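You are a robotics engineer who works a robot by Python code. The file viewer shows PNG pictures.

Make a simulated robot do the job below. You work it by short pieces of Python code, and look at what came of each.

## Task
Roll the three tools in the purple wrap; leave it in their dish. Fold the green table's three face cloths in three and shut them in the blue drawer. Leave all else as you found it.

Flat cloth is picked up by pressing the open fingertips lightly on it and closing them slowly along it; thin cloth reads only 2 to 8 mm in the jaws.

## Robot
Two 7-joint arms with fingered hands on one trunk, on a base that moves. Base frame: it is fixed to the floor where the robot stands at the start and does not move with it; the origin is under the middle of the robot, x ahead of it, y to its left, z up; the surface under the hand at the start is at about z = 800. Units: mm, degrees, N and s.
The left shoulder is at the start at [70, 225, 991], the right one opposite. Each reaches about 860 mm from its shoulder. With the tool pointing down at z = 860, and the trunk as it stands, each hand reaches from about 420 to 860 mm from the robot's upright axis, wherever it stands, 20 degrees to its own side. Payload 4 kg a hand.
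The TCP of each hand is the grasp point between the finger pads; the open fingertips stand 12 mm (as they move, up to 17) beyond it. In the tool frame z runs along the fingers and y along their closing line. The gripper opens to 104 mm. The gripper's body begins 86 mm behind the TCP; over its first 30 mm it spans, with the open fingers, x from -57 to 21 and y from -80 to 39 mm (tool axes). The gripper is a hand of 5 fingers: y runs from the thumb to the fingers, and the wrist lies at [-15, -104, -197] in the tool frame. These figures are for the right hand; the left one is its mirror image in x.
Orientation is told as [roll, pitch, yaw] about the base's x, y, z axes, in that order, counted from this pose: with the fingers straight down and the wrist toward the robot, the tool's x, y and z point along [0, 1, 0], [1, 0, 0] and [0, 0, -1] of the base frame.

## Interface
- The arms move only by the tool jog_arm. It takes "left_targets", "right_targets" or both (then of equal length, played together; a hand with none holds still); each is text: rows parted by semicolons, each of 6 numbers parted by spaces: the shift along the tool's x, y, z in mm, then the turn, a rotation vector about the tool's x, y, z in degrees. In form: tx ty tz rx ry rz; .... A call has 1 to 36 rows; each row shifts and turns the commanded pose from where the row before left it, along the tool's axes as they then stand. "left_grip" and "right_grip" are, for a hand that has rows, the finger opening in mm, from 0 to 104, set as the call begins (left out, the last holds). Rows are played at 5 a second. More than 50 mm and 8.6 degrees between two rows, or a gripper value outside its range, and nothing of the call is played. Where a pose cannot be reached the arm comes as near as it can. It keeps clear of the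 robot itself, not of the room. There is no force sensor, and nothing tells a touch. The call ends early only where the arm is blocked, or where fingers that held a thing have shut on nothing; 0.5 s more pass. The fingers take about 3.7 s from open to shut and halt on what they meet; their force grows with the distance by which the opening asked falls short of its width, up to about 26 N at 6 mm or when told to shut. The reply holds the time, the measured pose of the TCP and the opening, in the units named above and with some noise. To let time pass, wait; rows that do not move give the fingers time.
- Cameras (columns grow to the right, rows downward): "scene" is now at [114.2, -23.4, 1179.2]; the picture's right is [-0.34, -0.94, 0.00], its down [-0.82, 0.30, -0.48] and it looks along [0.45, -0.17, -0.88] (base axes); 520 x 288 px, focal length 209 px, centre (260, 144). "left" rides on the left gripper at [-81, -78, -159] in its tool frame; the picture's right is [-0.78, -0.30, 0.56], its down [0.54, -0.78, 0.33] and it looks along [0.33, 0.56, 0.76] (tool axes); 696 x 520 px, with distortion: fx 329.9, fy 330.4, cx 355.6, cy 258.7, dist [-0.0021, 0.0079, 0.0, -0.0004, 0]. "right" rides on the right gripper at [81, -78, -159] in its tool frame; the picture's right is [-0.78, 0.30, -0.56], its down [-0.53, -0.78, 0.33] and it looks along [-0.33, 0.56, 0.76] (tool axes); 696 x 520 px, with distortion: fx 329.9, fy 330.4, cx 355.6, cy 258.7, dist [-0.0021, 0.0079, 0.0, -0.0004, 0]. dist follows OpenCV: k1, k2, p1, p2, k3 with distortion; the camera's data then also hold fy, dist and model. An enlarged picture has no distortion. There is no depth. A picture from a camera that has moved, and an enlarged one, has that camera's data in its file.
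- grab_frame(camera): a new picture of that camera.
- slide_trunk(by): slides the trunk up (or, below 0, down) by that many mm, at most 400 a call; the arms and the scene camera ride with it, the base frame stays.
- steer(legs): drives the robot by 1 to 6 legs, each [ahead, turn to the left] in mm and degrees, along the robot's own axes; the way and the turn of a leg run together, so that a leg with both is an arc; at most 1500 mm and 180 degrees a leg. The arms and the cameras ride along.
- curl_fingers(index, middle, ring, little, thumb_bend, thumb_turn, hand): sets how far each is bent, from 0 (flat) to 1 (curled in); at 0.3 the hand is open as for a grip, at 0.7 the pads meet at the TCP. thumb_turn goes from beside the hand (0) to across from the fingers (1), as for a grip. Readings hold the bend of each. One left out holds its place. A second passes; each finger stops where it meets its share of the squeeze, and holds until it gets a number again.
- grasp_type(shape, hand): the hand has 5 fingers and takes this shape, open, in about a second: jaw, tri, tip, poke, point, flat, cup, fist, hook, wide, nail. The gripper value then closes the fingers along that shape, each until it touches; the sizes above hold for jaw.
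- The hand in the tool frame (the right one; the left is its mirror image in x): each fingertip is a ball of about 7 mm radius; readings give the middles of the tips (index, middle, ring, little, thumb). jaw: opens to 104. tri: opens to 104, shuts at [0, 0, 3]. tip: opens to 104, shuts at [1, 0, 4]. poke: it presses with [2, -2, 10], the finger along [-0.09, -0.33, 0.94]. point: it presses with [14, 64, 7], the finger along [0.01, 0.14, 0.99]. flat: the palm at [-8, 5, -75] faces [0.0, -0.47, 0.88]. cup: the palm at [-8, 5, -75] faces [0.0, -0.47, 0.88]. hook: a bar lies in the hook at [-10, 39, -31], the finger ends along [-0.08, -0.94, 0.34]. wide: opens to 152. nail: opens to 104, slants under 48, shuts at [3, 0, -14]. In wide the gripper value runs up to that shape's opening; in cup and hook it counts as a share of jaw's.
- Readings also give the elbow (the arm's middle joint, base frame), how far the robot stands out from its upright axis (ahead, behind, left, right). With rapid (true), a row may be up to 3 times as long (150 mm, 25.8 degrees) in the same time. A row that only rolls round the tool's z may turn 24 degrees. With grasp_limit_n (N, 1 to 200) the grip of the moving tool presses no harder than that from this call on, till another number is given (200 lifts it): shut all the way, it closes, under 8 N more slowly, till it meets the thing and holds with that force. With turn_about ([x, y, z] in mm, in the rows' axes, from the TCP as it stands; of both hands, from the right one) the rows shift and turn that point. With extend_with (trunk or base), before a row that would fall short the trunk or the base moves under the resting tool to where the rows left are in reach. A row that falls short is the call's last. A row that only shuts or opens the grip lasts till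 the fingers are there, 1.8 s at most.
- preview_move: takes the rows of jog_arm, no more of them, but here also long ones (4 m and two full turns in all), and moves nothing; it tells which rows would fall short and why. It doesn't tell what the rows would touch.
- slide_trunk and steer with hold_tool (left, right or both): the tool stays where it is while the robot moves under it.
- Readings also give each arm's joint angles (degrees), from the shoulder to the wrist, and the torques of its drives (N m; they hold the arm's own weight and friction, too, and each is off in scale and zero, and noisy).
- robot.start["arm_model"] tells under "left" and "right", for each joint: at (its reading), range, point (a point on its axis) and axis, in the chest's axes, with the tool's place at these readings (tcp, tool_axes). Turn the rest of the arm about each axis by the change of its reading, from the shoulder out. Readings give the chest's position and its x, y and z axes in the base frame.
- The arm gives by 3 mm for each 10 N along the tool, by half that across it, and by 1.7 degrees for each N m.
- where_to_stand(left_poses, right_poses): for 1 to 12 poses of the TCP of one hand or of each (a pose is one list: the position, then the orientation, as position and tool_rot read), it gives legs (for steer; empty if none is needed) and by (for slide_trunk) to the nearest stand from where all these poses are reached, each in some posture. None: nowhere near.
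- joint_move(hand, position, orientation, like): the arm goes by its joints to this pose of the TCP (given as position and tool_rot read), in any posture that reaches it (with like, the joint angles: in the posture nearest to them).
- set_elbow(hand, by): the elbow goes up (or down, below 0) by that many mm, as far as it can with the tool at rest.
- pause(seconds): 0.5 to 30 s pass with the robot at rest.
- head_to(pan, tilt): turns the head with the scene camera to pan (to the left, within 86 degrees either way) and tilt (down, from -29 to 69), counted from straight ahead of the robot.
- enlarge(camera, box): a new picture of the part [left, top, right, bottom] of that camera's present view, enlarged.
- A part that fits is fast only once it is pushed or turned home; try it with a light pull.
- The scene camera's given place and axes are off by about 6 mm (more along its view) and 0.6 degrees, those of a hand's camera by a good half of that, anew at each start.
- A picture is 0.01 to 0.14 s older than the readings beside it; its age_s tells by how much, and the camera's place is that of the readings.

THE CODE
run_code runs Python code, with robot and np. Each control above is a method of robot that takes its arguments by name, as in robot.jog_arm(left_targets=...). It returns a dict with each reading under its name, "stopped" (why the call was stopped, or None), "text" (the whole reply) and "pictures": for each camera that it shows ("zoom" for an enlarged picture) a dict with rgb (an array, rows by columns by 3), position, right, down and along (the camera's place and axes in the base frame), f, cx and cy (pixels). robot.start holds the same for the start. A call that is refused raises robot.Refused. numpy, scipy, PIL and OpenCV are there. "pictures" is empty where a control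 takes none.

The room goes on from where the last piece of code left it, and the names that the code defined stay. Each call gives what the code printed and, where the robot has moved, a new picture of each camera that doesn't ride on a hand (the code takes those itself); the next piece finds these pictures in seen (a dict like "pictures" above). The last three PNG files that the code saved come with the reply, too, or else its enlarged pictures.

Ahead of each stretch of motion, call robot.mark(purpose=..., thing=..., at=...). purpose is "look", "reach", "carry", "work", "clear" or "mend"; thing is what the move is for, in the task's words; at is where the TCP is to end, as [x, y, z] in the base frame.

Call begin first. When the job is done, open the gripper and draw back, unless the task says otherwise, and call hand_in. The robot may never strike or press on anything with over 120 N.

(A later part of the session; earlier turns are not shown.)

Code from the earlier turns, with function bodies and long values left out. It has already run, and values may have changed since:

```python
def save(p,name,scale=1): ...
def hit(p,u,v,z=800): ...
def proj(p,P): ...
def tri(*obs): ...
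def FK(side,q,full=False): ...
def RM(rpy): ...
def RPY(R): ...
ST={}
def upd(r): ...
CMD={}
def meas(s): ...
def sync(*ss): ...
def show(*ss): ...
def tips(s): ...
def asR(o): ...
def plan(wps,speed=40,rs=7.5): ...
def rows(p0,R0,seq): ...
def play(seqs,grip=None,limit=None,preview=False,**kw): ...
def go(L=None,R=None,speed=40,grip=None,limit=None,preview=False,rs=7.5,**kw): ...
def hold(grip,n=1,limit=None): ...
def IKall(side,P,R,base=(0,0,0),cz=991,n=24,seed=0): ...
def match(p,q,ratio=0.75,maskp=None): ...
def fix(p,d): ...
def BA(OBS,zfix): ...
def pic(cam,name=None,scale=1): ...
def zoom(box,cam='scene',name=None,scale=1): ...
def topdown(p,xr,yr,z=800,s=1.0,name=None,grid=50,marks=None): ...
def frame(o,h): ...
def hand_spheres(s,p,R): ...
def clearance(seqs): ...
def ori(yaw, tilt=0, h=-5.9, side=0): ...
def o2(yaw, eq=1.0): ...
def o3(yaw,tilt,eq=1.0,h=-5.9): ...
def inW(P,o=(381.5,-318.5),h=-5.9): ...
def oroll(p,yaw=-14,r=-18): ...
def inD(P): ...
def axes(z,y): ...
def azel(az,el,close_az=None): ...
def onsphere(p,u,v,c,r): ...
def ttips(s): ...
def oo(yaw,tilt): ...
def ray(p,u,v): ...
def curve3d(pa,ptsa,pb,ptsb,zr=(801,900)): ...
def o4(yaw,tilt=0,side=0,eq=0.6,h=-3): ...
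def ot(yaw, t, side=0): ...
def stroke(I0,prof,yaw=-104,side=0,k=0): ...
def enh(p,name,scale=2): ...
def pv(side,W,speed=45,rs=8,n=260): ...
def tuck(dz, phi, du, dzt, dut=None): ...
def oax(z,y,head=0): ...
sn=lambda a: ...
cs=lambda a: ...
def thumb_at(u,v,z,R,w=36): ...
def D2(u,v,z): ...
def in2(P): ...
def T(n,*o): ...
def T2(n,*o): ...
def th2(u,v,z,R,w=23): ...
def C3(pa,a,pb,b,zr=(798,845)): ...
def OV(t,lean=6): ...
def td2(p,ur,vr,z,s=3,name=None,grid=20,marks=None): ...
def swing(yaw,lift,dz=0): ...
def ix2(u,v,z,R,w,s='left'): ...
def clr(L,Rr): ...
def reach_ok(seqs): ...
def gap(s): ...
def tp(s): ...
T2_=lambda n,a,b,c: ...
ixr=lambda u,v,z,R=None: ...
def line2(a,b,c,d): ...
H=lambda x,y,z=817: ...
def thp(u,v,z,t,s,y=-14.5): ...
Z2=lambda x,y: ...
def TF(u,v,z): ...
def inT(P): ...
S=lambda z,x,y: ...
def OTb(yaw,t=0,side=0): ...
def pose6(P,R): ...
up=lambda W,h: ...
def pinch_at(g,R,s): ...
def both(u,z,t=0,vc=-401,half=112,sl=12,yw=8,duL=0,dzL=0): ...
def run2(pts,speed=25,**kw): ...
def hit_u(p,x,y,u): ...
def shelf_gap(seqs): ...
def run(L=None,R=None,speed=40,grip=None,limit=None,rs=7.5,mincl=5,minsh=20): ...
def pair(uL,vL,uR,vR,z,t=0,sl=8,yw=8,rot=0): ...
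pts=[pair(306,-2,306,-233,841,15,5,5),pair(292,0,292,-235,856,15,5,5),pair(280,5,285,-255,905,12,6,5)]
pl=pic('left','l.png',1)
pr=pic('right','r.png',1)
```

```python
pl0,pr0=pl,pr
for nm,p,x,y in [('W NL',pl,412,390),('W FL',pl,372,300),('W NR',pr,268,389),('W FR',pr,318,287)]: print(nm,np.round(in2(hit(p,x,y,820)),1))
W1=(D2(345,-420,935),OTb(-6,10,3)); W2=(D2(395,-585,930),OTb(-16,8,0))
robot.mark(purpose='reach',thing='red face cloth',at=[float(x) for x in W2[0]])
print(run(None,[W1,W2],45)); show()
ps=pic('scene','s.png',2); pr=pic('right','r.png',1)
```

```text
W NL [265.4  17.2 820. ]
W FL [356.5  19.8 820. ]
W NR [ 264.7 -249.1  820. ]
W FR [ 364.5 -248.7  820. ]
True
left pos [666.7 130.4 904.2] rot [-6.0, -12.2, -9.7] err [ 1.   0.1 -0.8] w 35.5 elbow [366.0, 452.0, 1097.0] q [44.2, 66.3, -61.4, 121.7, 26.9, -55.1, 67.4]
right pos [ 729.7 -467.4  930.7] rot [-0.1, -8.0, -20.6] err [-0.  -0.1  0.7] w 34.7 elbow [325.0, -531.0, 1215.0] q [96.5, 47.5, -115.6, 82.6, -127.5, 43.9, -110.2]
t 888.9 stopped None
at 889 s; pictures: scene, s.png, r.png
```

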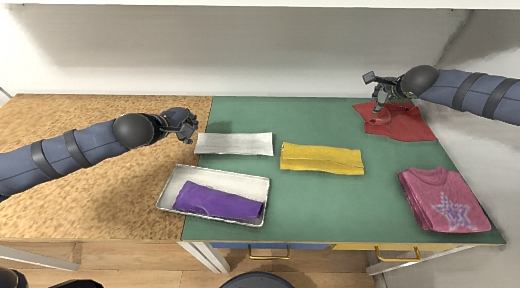

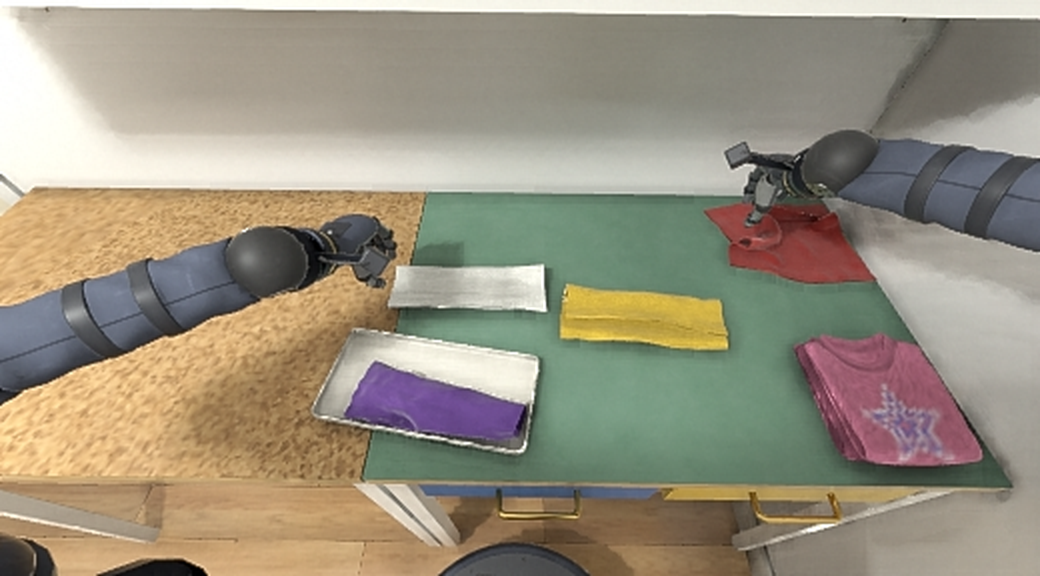

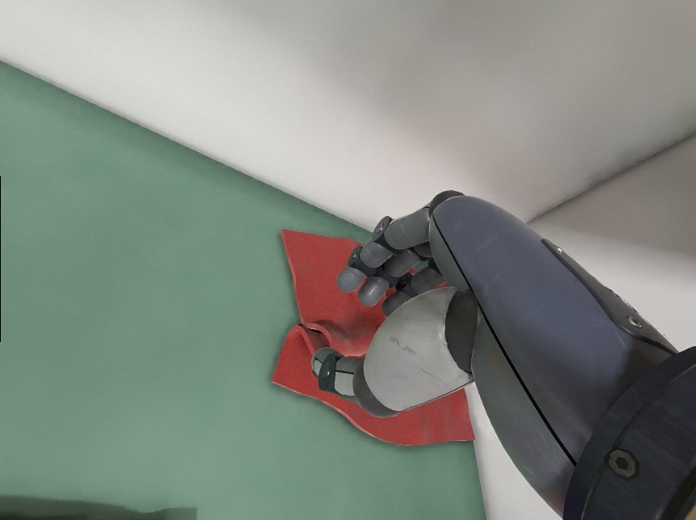

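```python
zs=zoom([345,92,445,148],'scene','zs.png',2); zr=zoom([250,280,400,400],'right','zr.png')
print(np.round(in2(np.array(ST['right_elbow'])),0))
td2(zs,(330,590),(-870,-560),806,2.6,'ts.png')
```

```text
[  -3. -683. 1215.]
at 889 s; pictures: zs.png, zr.png, ts.png
```

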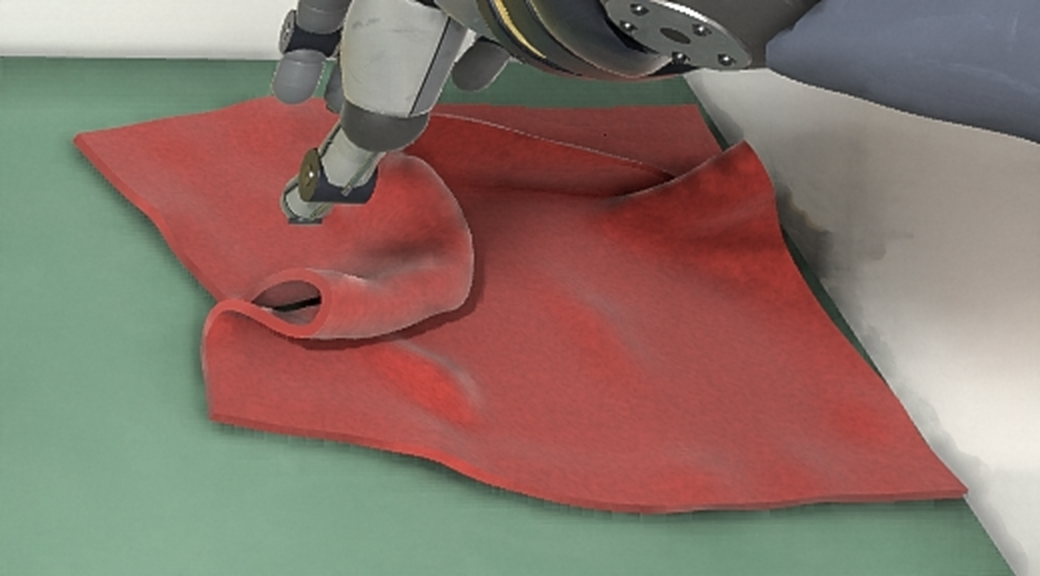

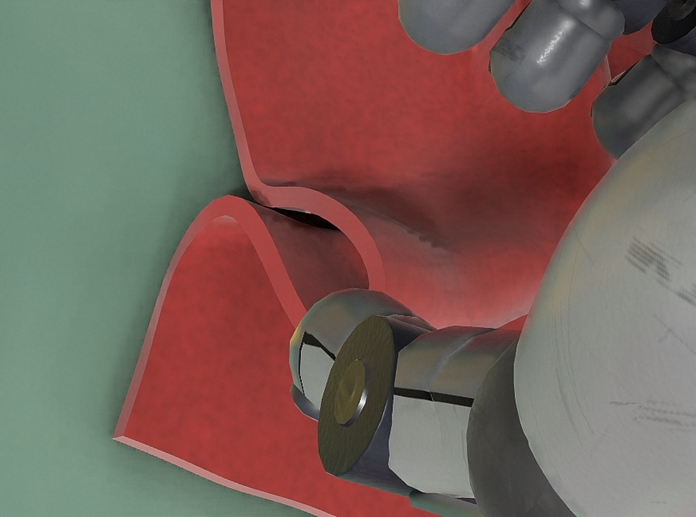

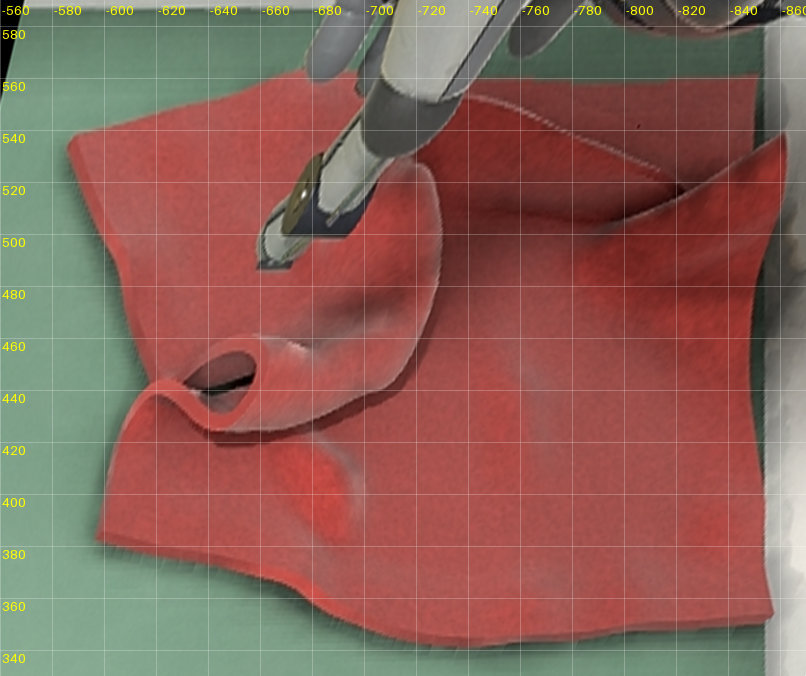

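```python
Rd=OTb(-14,11,0)
A=th2(467,-630,810.0,Rd,24); 
Rd2=OTb(-4,11,0); B=th2(465,-352,810.0,Rd2,24)
seq=plan({'right':[up(A,45),A,B]},30); print(clearance(seq),shelf_gap(seq),reach_ok(seq))
robot.mark(purpose='reach',thing='red face cloth',at=[float(x) for x in A[0]])
print(run(None,[up(A,50),up(A,14),A],[30,18,8],grip={'right':24})); show('right'); tp('right')
pr=pic('right','r.png',1)
```

```text
[421, 444, 461, 471, 475, 479, 479, 474, 464, 450, 432, 409, 384, 355, 320, 278, 234] 101 True
True
right pos [ 815.  -523.1  819.3] rot [0.1, -11.2, -18.8] err [-0.2  1.3  2.6] w 22.0 elbow [397.0, -445.0, 1117.0] q [76.0, 27.1, -110.5, 32.4, -102.4, 20.0, -143.7]
t 891.0 stopped None
right [[505.5, -632.5, 818.5], [501.6, -648.6, 819.9], [496.0, -665.1, 822.8], [493.7, -678.9, 834.9], [466.3, -630.1, 813.5]] gap 39.5
at 891 s; pictures: scene, r.png
```

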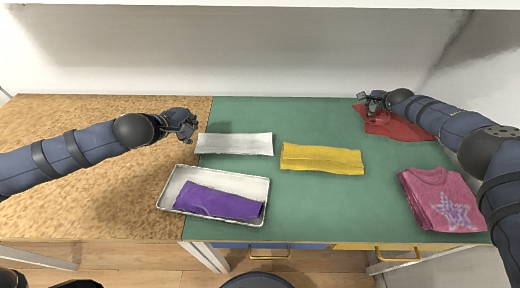

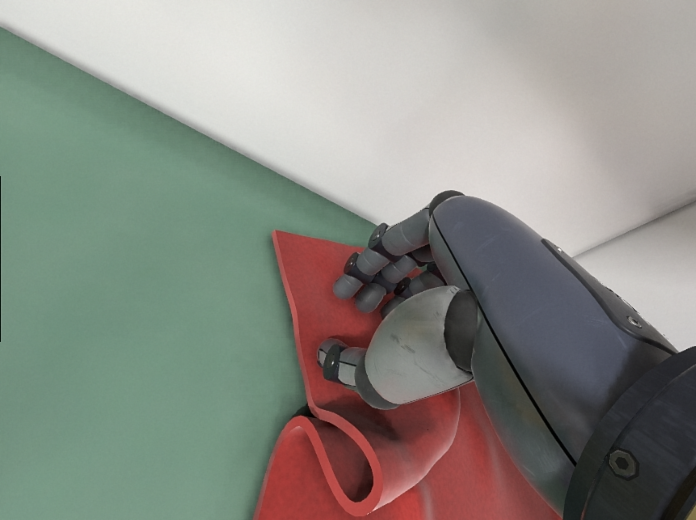

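```python
B=th2(466,-352,810.4,Rd2,24)
robot.mark(purpose='carry',thing='red face cloth',at=[float(x) for x in B[0]])
print(run(None,[B],22)); show('right'); tp('right')
ps=pic('scene','s.png',2); pr=pic('right','r.png',1); pl=pic('left','l.png',1)
```

```text
True
right pos [ 836.9 -242.   818.9] rot [-0.1, -10.8, -8.8] err [-1.9  2.2  1.8] w 23.2 elbow [441.0, -354.0, 1124.0] q [78.5, 9.6, -112.3, 47.8, -134.1, 35.2, -106.2]
t 894.1 stopped None
right [[502.8, -347.0, 817.9], [501.8, -363.4, 819.4], [499.1, -380.7, 822.4], [499.3, -394.6, 834.5], [463.7, -351.4, 813.2]] gap 39.6
at 894 s; pictures: scene, s.png, r.png, l.png
```

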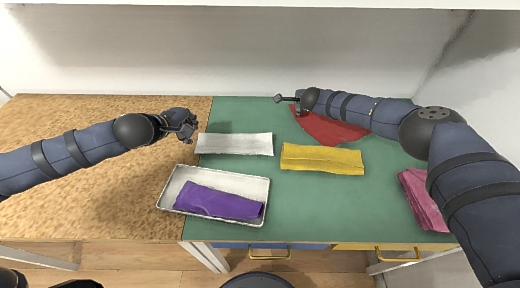

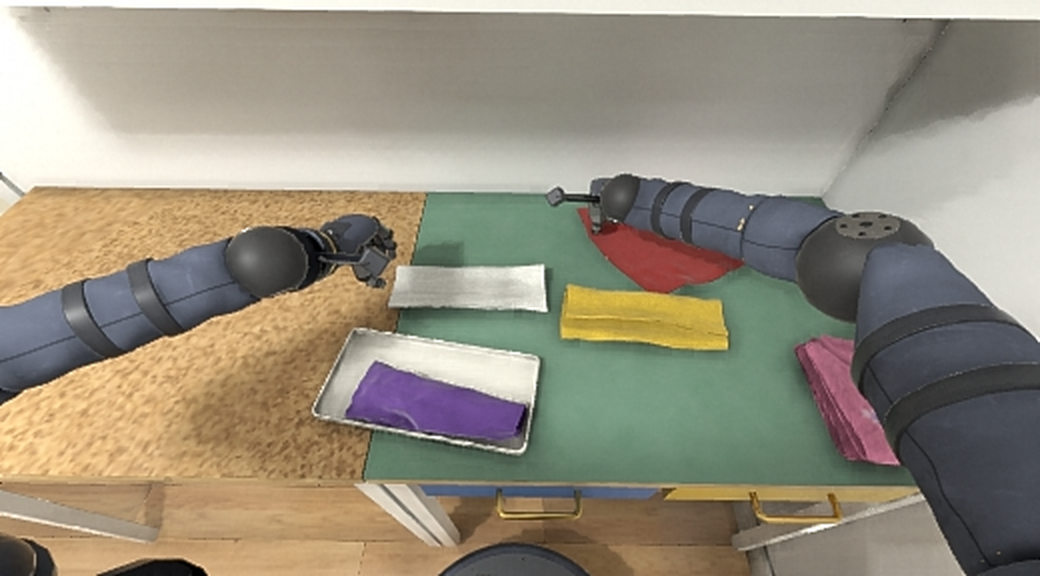

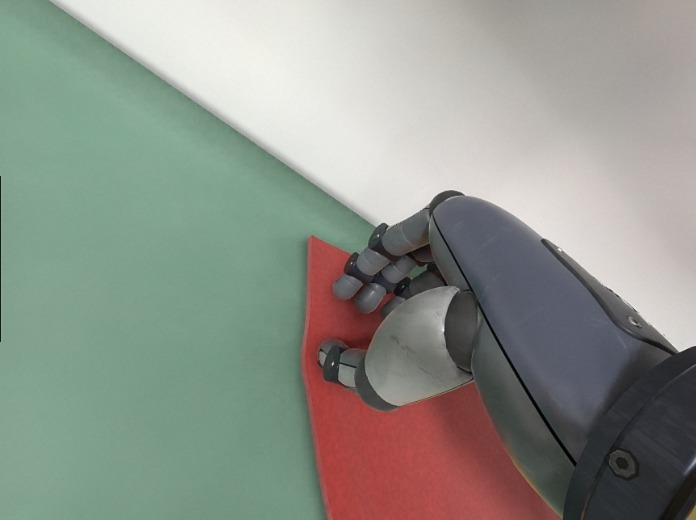

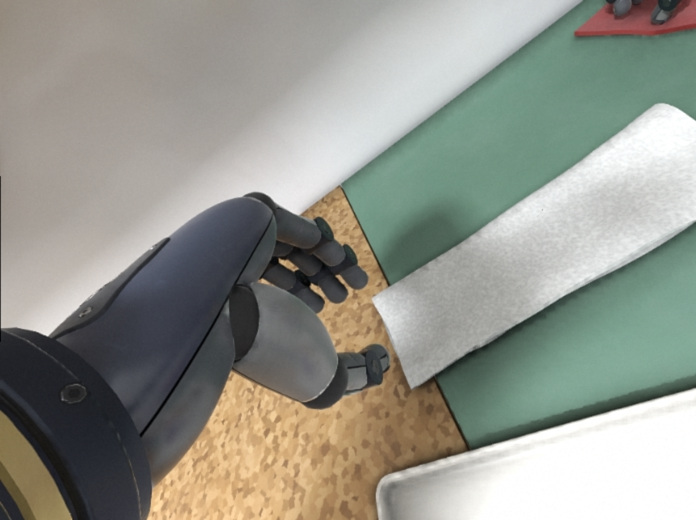

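```python
zs=zoom([280,92,390,153],'scene','zs.png',2)
td2(zs,(270,600),(-760,-280),806,2,'ts.png')
T('FL',(pr,311,236),(pl,577,33),S(ps,580,210))
```

```text
FL [ 898.9 -222.1  799.9] [2.4, 1.3, 2.5] [ 542.6 -326.2  799.9]
at 894 s; pictures: zs.png, ts.png
```

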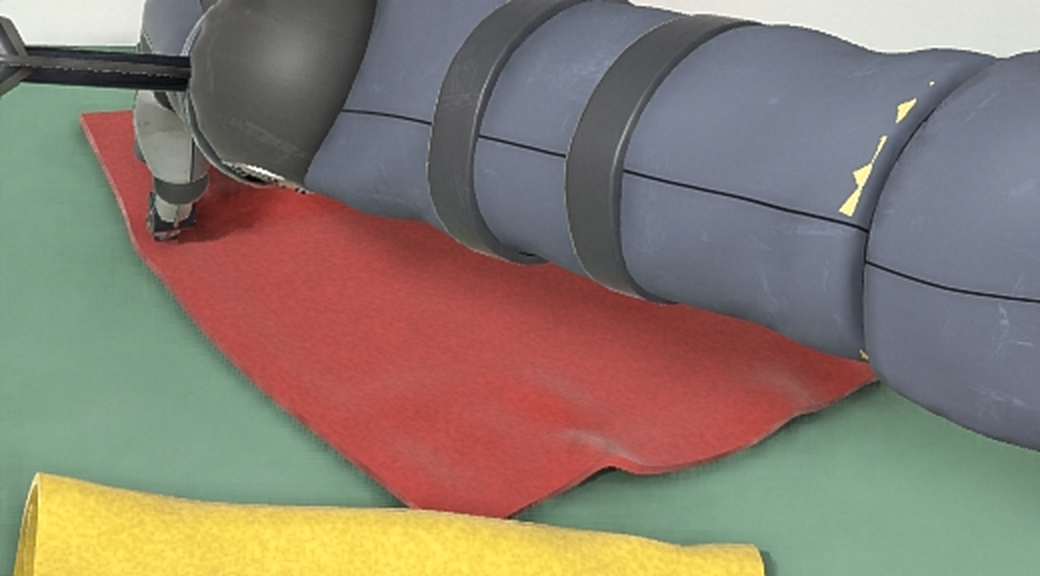

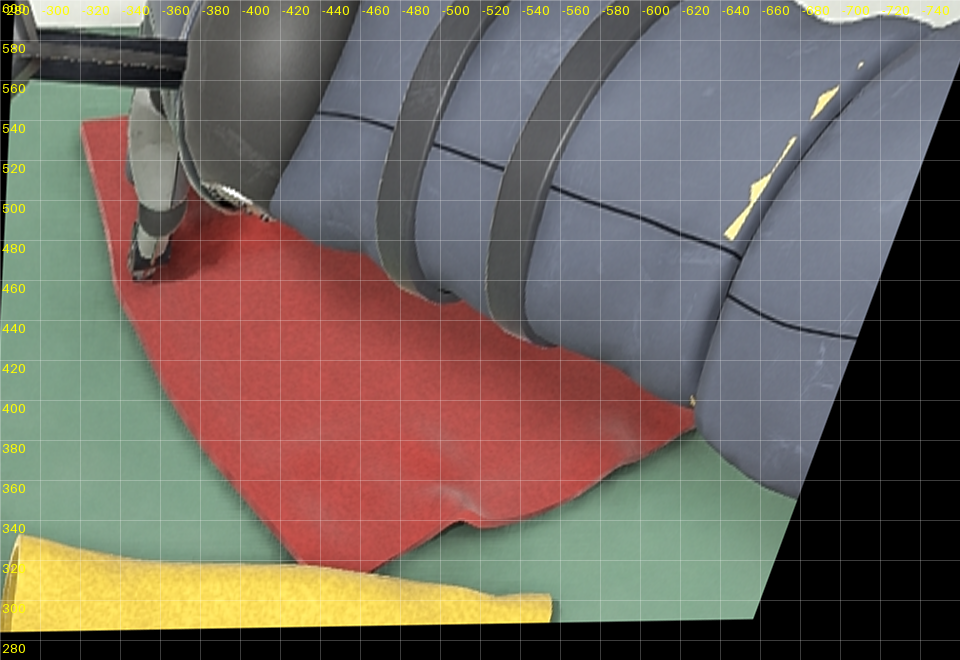

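```python
B2=th2(498,-298,810.2,OTb(2,18,0),24)
robot.mark(purpose='carry',thing='red face cloth',at=[float(x) for x in B2[0]])
print(run(None,[B2],18)); show('right'); tp('right')
ps=pic('scene','s.png',2); zs=zoom([265,92,375,153],'scene'); td2(zs,(270,600),(-720,-240),806,2,'ts.png')
```

```text
True
right pos [ 872.4 -189.7  821.5] rot [-0.1, -18.0, -2.4] err [-2.1  1.4  2.4] w 22.1 elbow [447.0, -298.0, 1104.0] q [74.9, -0.2, -112.5, 33.5, -139.9, 25.6, -106.0]
t 895.4 stopped None
right [[533.0, -289.6, 823.0], [533.7, -306.1, 824.5], [532.6, -323.5, 827.3], [532.8, -337.4, 839.5], [495.2, -296.9, 812.0]] gap 40.1
at 895 s; pictures: scene, s.png, ts.png
```

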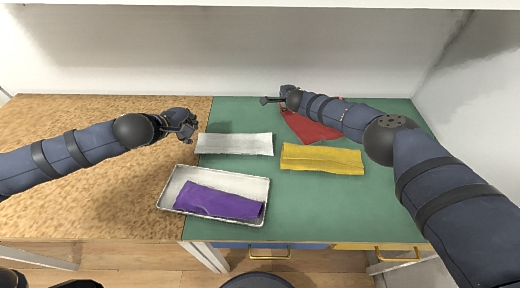

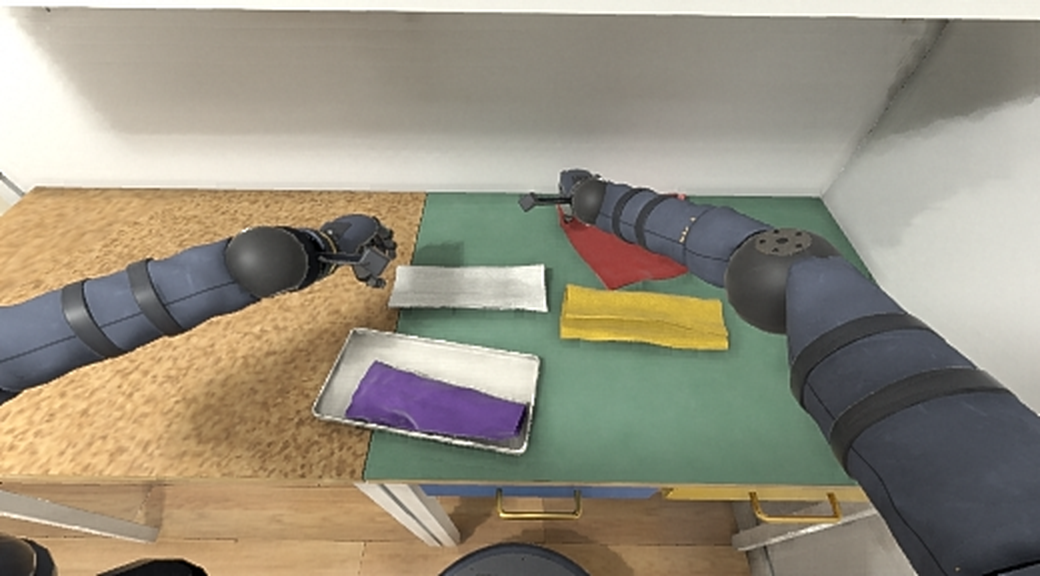

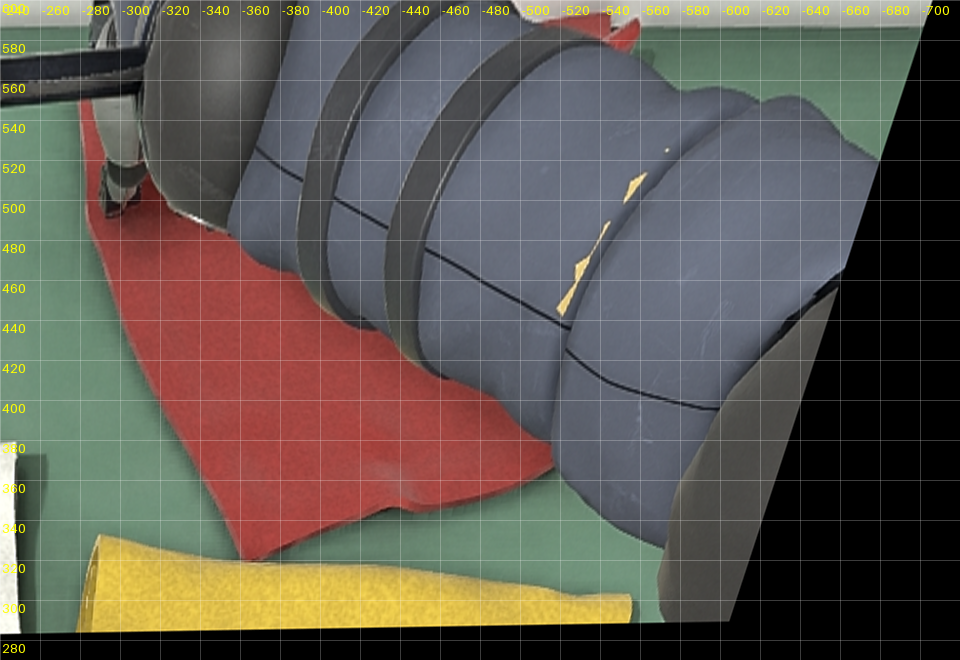

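```python
RLr=OTb(-10,2,-1); RRr=OTb(18,2,1)
GL=th2(330,-370,811.5,RLr,24); GR=th2(405,-590,811.5,RRr,24)
Lw=[(D2(285,-30,908),OTb(-7,11,-6)),(D2(305,-190,900),OTb(-10,7,-4)),up(GL,42)]
Rw=[(D2(505,-320,860),OTb(2,18,0)),(D2(455,-490,890),OTb(10,10,1)),up(GR,55)]
seq=plan({'left':Lw,'right':Rw},42); print(clearance(seq),shelf_gap(seq),reach_ok(seq))
seq=plan({'left':Lw+[GL],'right':Rw+[GR]},42); print(clearance(seq),shelf_gap(seq),reach_ok(seq))
```

```text
PREVIEW: right hand would fall short: row 8, 9, 10, 11 (row 8: joint 7 at its end (1 is at the shoulder); short by 4.0 mm and 0.0 degrees; another posture of the arm reaches the last pose; with extend_with the robot looks for a place from which the rows are in reach)
[181, 178, 184, 186, 182, 172, 154, 134, 111, 85, 56] 131 False
PREVIEW: right hand would fall short: row 9, 10, 11, 12, 13 (row 9: joint 7 at its end (1 is at the shoulder); short by 21.0 mm and 2.0 degrees; another posture of the arm reaches the last pose; with extend_with the robot looks for a place from which the rows are in reach)
[181, 177, 183, 187, 183, 175, 157, 129, 99, 74, 58, 56, 55] 132 False
at 895 s; pictures: scene
```

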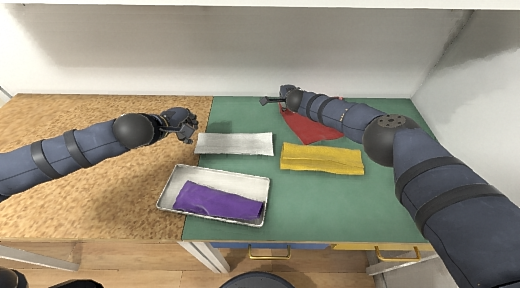

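```python
for yw in (12,6,0,-6,-12):
    RRr=OTb(yw,2,1); GR=th2(405,-590,811.5,RRr,24)
    Rw=[(D2(505,-320,860),OTb(0,18,0)),(D2(455,-490,890),OTb(yw/2,10,1)),up(GR,55)]
    seq=plan({'left':Lw+[GL],'right':Rw+[GR]},42); print(yw,min(clearance(seq)),reach_ok(seq))
print(robot.start['arm_model']['right'] if isinstance(robot.start['arm_model'],dict) else '')
```

```text
PREVIEW: right hand would fall short: row 10, 11, 12, 13 (row 10: joint 7 at its end (1 is at the shoulder); short by 9.0 mm and 1.0 degrees; another posture of the arm reaches the last pose; with extend_with the robot looks for a place from which the rows are in reach)
12 52 False
PREVIEW: right hand would fall short: row 13 (row 13: joint 7 at its end (1 is at the shoulder); short by 28.0 mm and 0.0 degrees; another posture of the arm reaches the last pose; with extend_with the robot looks for a place from which the rows are in reach)
6 51 False
0 51 True
-6 54 True
-12 59 True
{'at': [20.55, 81.52, -5.12, 137.88, -111.77, 81.87, -131.36], 'range': [[-66.0, 170.0], [-23.0, 147.0], [-147.0, 147.0], [2.0, 144.0], [-164.0, 164.0], [-115.0, 115.0], [-172.0, 172.0]], 'point': [[69.9, -154.9, 0.1], [69.9, -224.9, 0.1], [75.0, -322.8, -13.6], [106.2, -551.1, -40.1], [181.5, -490.5, -10.1], [309.6, -333.9, 49.3], [342.8, -333.9, 5.4]], 'axis': [[0.0, -1.0, 0.0001], [-0.9363, 0.0, -0.3512], [0.0518, -0.9891, -0.138], [-0.2624, -0.1468, 0.9537], [0.6078, 0.7425, 0.2815], [-0.5988, 0.6614, -0.4517], [0.6023, 0.0001, -0.7983]], 'slides': [False, False, False, False, False, False, False], 'tcp': [414.2, -318.9, -147.9], 'tool_axes': [[0.0005, 1.0, 0.0005], [1.0, -0.0005, 0.0006], [0.0006, 0.0005, -1.0]]}
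at 895 s; pictures: scene
```

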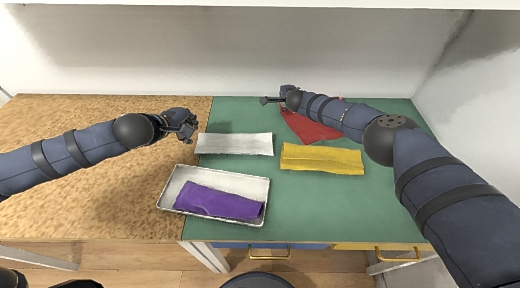

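```python
RRr=OTb(0,2,1); GR=th2(403,-585,811.5,RRr,24)
Lw=[(D2(285,-30,908),OTb(-7,11,-6)),(D2(305,-190,900),OTb(-10,7,-4)),up(GL,32)]
Rw=[(D2(505,-320,860),OTb(0,18,0)),(D2(455,-490,885),OTb(0,10,1)),up(GR,45)]
robot.mark(purpose='reach',thing='red face cloth',at=[float(x) for x in GR[0]])
print(run(Lw,Rw,42,grip={'left':24})); show(); tp('left'); tp('right')
ps=pic('scene','s.png',2); pl=pic('left','l.png',1); pr=pic('right','r.png',1)
```

```text
True
left pos [ 703.3 -252.7  846.8] rot [-1.0, -2.3, -15.0] err [ 1.2 -0.2 -0.4] w 23.6 elbow [491.0, 85.0, 1055.0] q [63.6, -4.6, -77.8, 61.0, 25.7, -68.6, 65.0]
right pos [ 757.1 -469.5  860.7] rot [0.8, -2.0, -4.4] err [0.1 0.2 0.5] w 22.7 elbow [363.0, -500.0, 1184.0] q [89.2, 38.9, -119.0, 60.1, -91.1, 26.8, -155.0]
t 898.8 stopped None
left [[368.2, -383.2, 843.5], [370.4, -366.0, 844.3], [374.8, -351.2, 847.2], [379.2, -336.0, 858.3], [331.0, -369.9, 842.7]] gap 39.5
right [[441.9, -578.9, 856.8], [441.6, -595.6, 857.6], [441.6, -612.9, 860.9], [444.8, -626.9, 872.5], [402.3, -584.9, 856.6]] gap 40.1
at 899 s; pictures: scene, s.png, l.png, r.png
```

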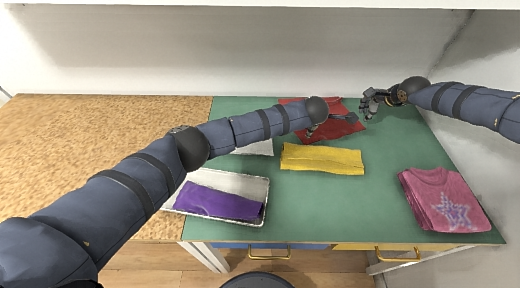

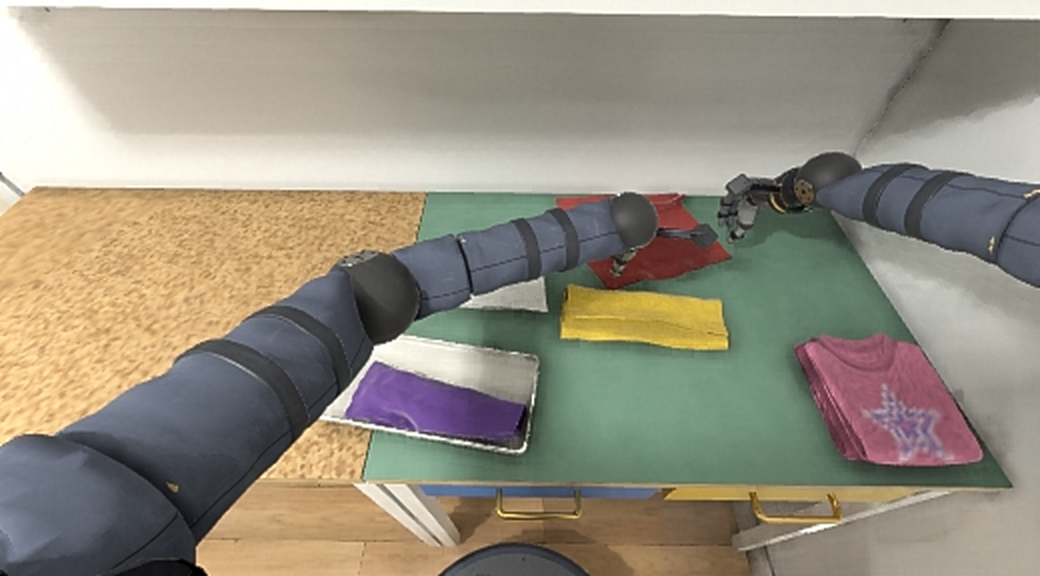

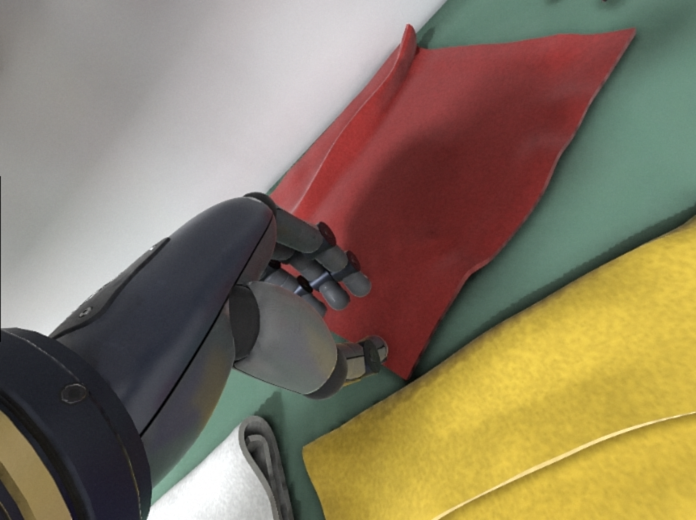

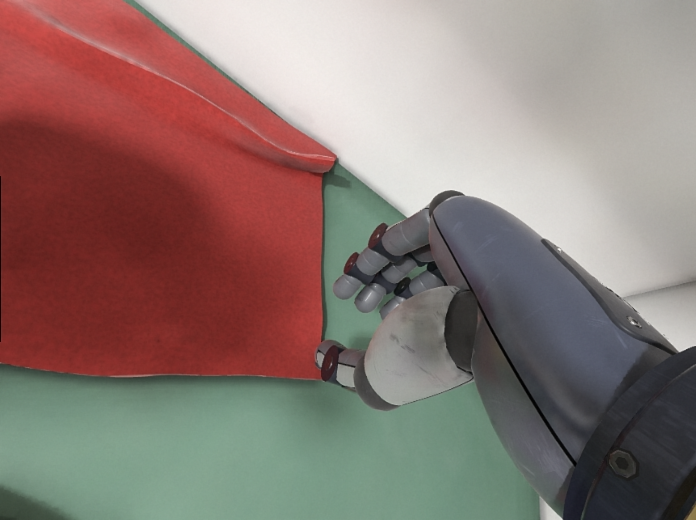

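```python
td2(pl,(290,430),(-450,-300),806,4.5,'tl.png',marks=[in2(x)[:2] for x in tips('left')[[0,1,4]]]); td2(pr,(350,490),(-650,-500),806,4.5,'tr.png',marks=[in2(x)[:2] for x in tips('right')[[0,1,4]]])
T('NR',(pl,634,29),S(ps,731,258)); T('NL',(pl,407,381),S(ps,611,289))
```

```text
NR [ 733.1 -485.9  810.5] [1.6, 1.6] [ 400.  -603.2  810.5]
NL [ 671.1 -242.3  811.1] [1.4, 1.4] [ 317.3 -365.8  811.1]
at 899 s; pictures: tl.png, tr.png
```

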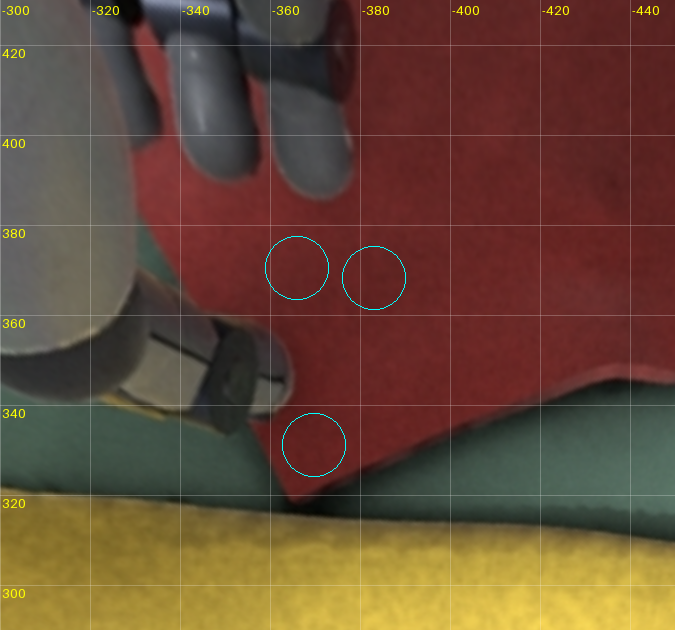

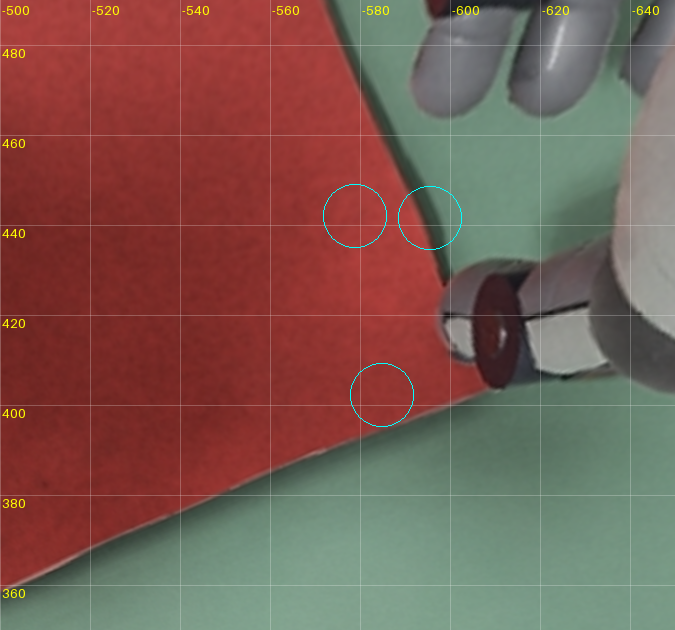

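```python
GL2=th2(326.5,-368,810.0,RLr,24); GR2=th2(399.5,-580.5,809.3,RRr,24)
print(run([up(GL2,10),GL2],[up(GR2,10),GR2],[16,7])); show(); tp('left'); tp('right')
z1=zoom([250,250,450,400],'right','zr.png'); z2=zoom([290,250,490,400],'left','zl.png')
```

```text
True
left pos [ 699.4 -250.9  815.1] rot [-1.1, -2.3, -15.0] err [ 0.6 -0.7  1.4] w 23.6 elbow [493.0, 84.0, 1062.0] q [65.3, -4.6, -86.9, 58.4, 29.5, -63.1, 70.8]
right pos [ 754.1 -465.1  815.4] rot [0.8, -2.1, -4.4] err [ 0.2 -0.1  2.4] w 22.7 elbow [371.0, -489.0, 1158.0] q [83.9, 36.4, -119.4, 56.1, -92.1, 22.4, -154.0]
t 900.0 stopped None
left [[364.2, -381.8, 811.8], [366.4, -364.5, 812.5], [370.8, -349.8, 815.4], [375.2, -334.5, 826.5], [327.0, -368.4, 811.0]] gap 39.5
right [[438.6, -574.3, 812.8], [438.2, -591.5, 812.3], [438.3, -608.7, 815.6], [441.4, -622.7, 827.2], [398.9, -580.8, 811.3]] gap 40.2
at 900 s; pictures: scene, zr.png, zl.png
```

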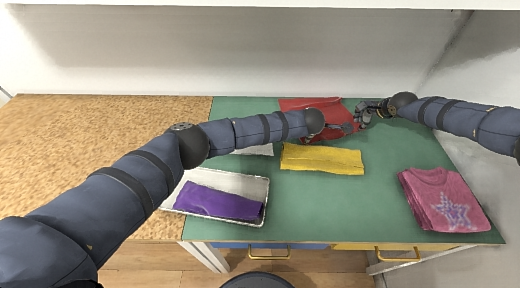

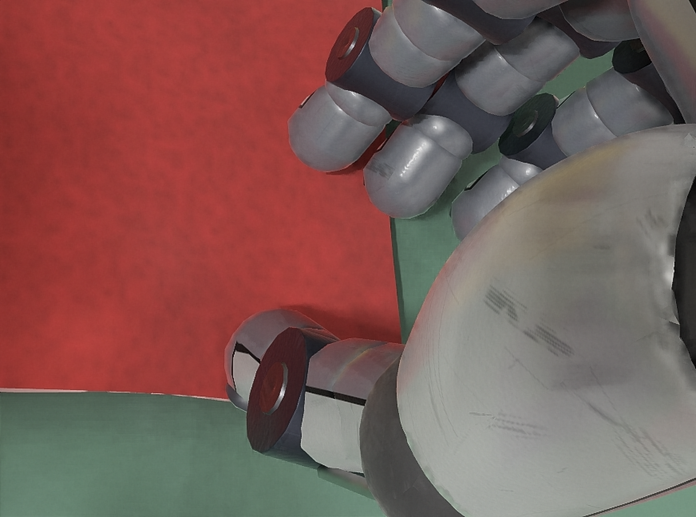

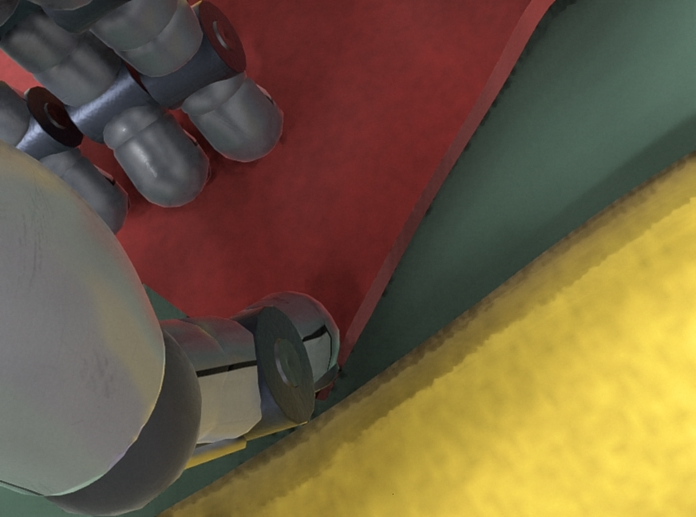

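```python
r=play({'left':[up(CMD['left'],-0.7)]*10,'right':[up(CMD['right'],-0.2)]*10},{'left':0,'right':0},14)
show(); tp('left'); tp('right')
z1=zoom([250,250,450,400],'right','zr.png'); z2=zoom([290,250,490,400],'left','zl.png')
```

```text
left pos [ 699.5 -251.2  815.3] rot [-1.1, -2.4, -15.0] err [ 0.7 -1.   2.3] w 0.0 elbow [493.0, 84.0, 1061.0] q [65.3, -4.6, -87.0, 58.4, 29.4, -63.0, 70.8]
right pos [ 754.2 -464.6  816. ] rot [0.9, -2.2, -4.4] err [0.3 0.4 3.2] w 0.0 elbow [371.0, -489.0, 1159.0] q [83.9, 36.4, -119.5, 56.3, -92.3, 22.3, -153.8]
t 903.3 stopped None
left [[350.1, -376.7, 810.2], [351.5, -361.7, 811.1], [351.2, -345.4, 814.3], [354.2, -330.2, 826.4], [344.8, -369.6, 811.7]] gap 9.1
right [[425.5, -576.0, 811.1], [423.4, -591.1, 812.3], [419.7, -606.8, 815.2], [420.2, -623.0, 827.7], [411.5, -582.4, 811.6]] gap 15.4
at 903 s; pictures: scene, zr.png, zl.png
```

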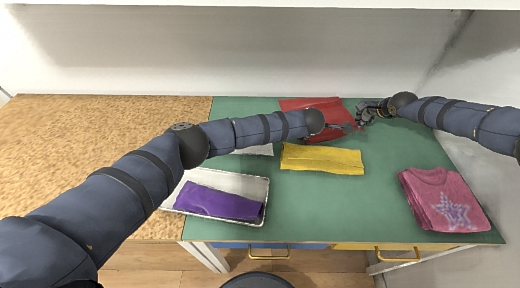

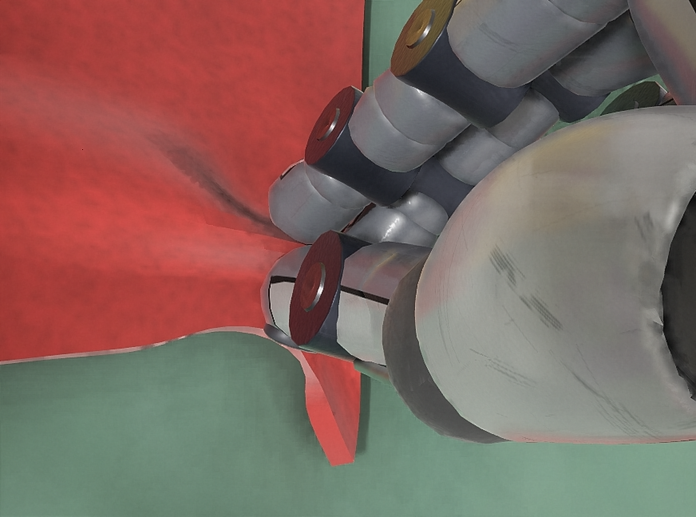

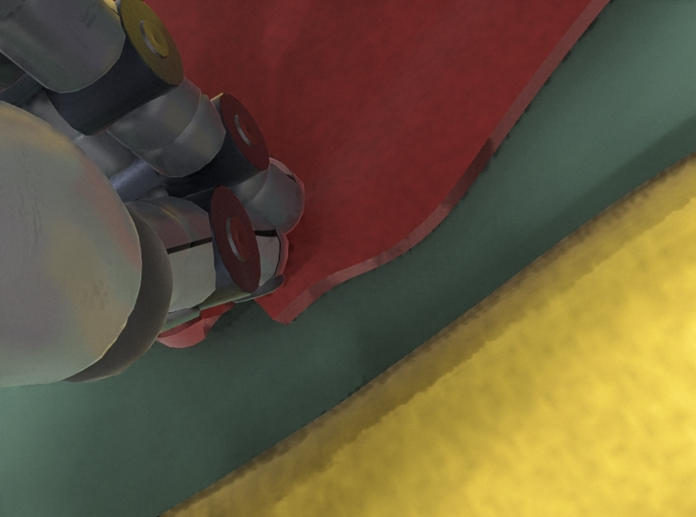

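```python
robot.mark(purpose='carry',thing='red face cloth',at=[float(x) for x in up(CMD['right'],28)[0]])
print(run([up(CMD['left'],28)],[up(CMD['right'],28)],12)); show(); tp('left'); tp('right')
pl=pic('left','l.png',1); pr=pic('right','r.png',1); z2=zoom([290,250,490,400],'left','zl.png')
```

```text
True
left pos [ 699.6 -250.6  840.3] rot [-1.0, -2.2, -15.0] err [ 0.8 -0.4 -0.7] w 0.0 elbow [499.0, 89.0, 1070.9] q [67.0, -3.5, -85.2, 61.8, 30.7, -66.4, 70.0]
right pos [ 753.7 -464.3  841.1] rot [0.8, -2.0, -4.4] err [-0.2  0.7  0.3] w 0.0 elbow [365.0, -497.0, 1175.0] q [87.3, 38.2, -119.7, 60.0, -93.7, 24.9, -152.1]
t 905.1 stopped None
left [[349.1, -379.1, 836.6], [351.5, -361.1, 836.1], [354.8, -345.8, 840.0], [358.7, -330.7, 851.5], [342.4, -370.1, 836.9]] gap 11.3
right [[422.9, -573.3, 837.3], [422.3, -591.6, 836.7], [423.0, -607.2, 840.8], [424.0, -623.4, 852.7], [414.1, -581.3, 838.1]] gap 11.9
at 906 s; pictures: scene, l.png, r.png, zl.png
```

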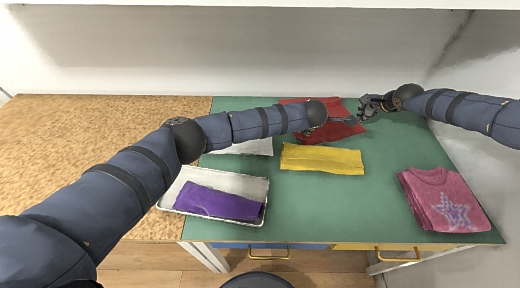

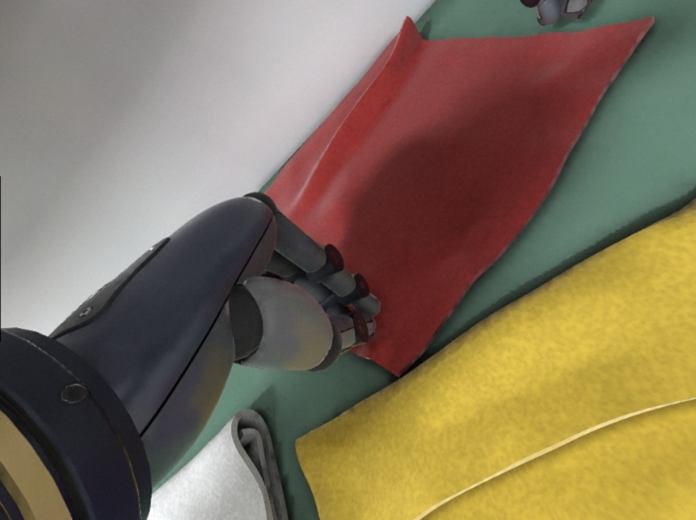

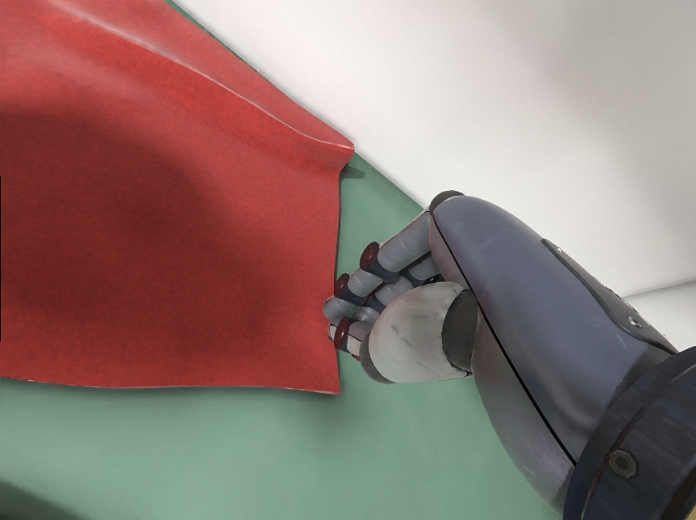

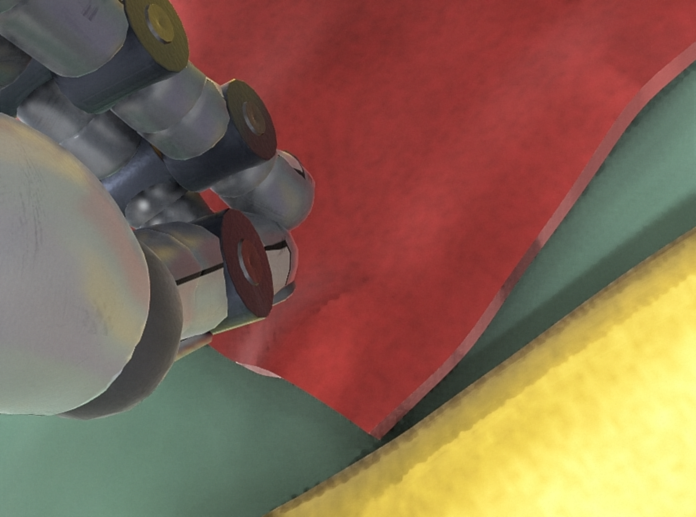

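```python
td2(pl,(290,430),(-450,-300),806,4.5,'tl.png',marks=[in2(x)[:2] for x in tips('left')[[0,1,4]]]); td2(pr,(350,490),(-650,-500),806,4.5,'tr.png',marks=[in2(x)[:2] for x in tips('right')[[0,1,4]]])
print(ST['left_fingertips'],ST['right_fingertips'])
for yl,yr in ((-4,3),(0,3),(4,3),(0,5)):
    a=th2(330,-368,809,OTb(yl,0.5,-2),32); b=th2(398,-586,809,OTb(yr,0.5,2),32)
    seq=plan({'left':[a],'right':[b]},10); print(yl,yr,clearance(seq),reach_ok(seq))
```

```text
[[-6.8, 3.8, 4.0], [11.4, 3.0, 4.1], [26.9, 3.7, 0.0], [42.2, 5.3, -11.7], [0.9, -4.4, 3.2]] [[6.5, 4.2, 4.0], [-11.7, 3.3, 4.4], [-27.4, 4.1, 0.1], [-43.4, 5.4, -12.0], [-1.4, -4.6, 2.8]]
-4 3 [42, 40, 37] True
0 3 [41, 38, 34, 31] True
4 3 [40, 34, 29, 24] True
0 5 [41, 37, 34, 31] True
at 906 s; pictures: scene, tl.png, tr.png
```

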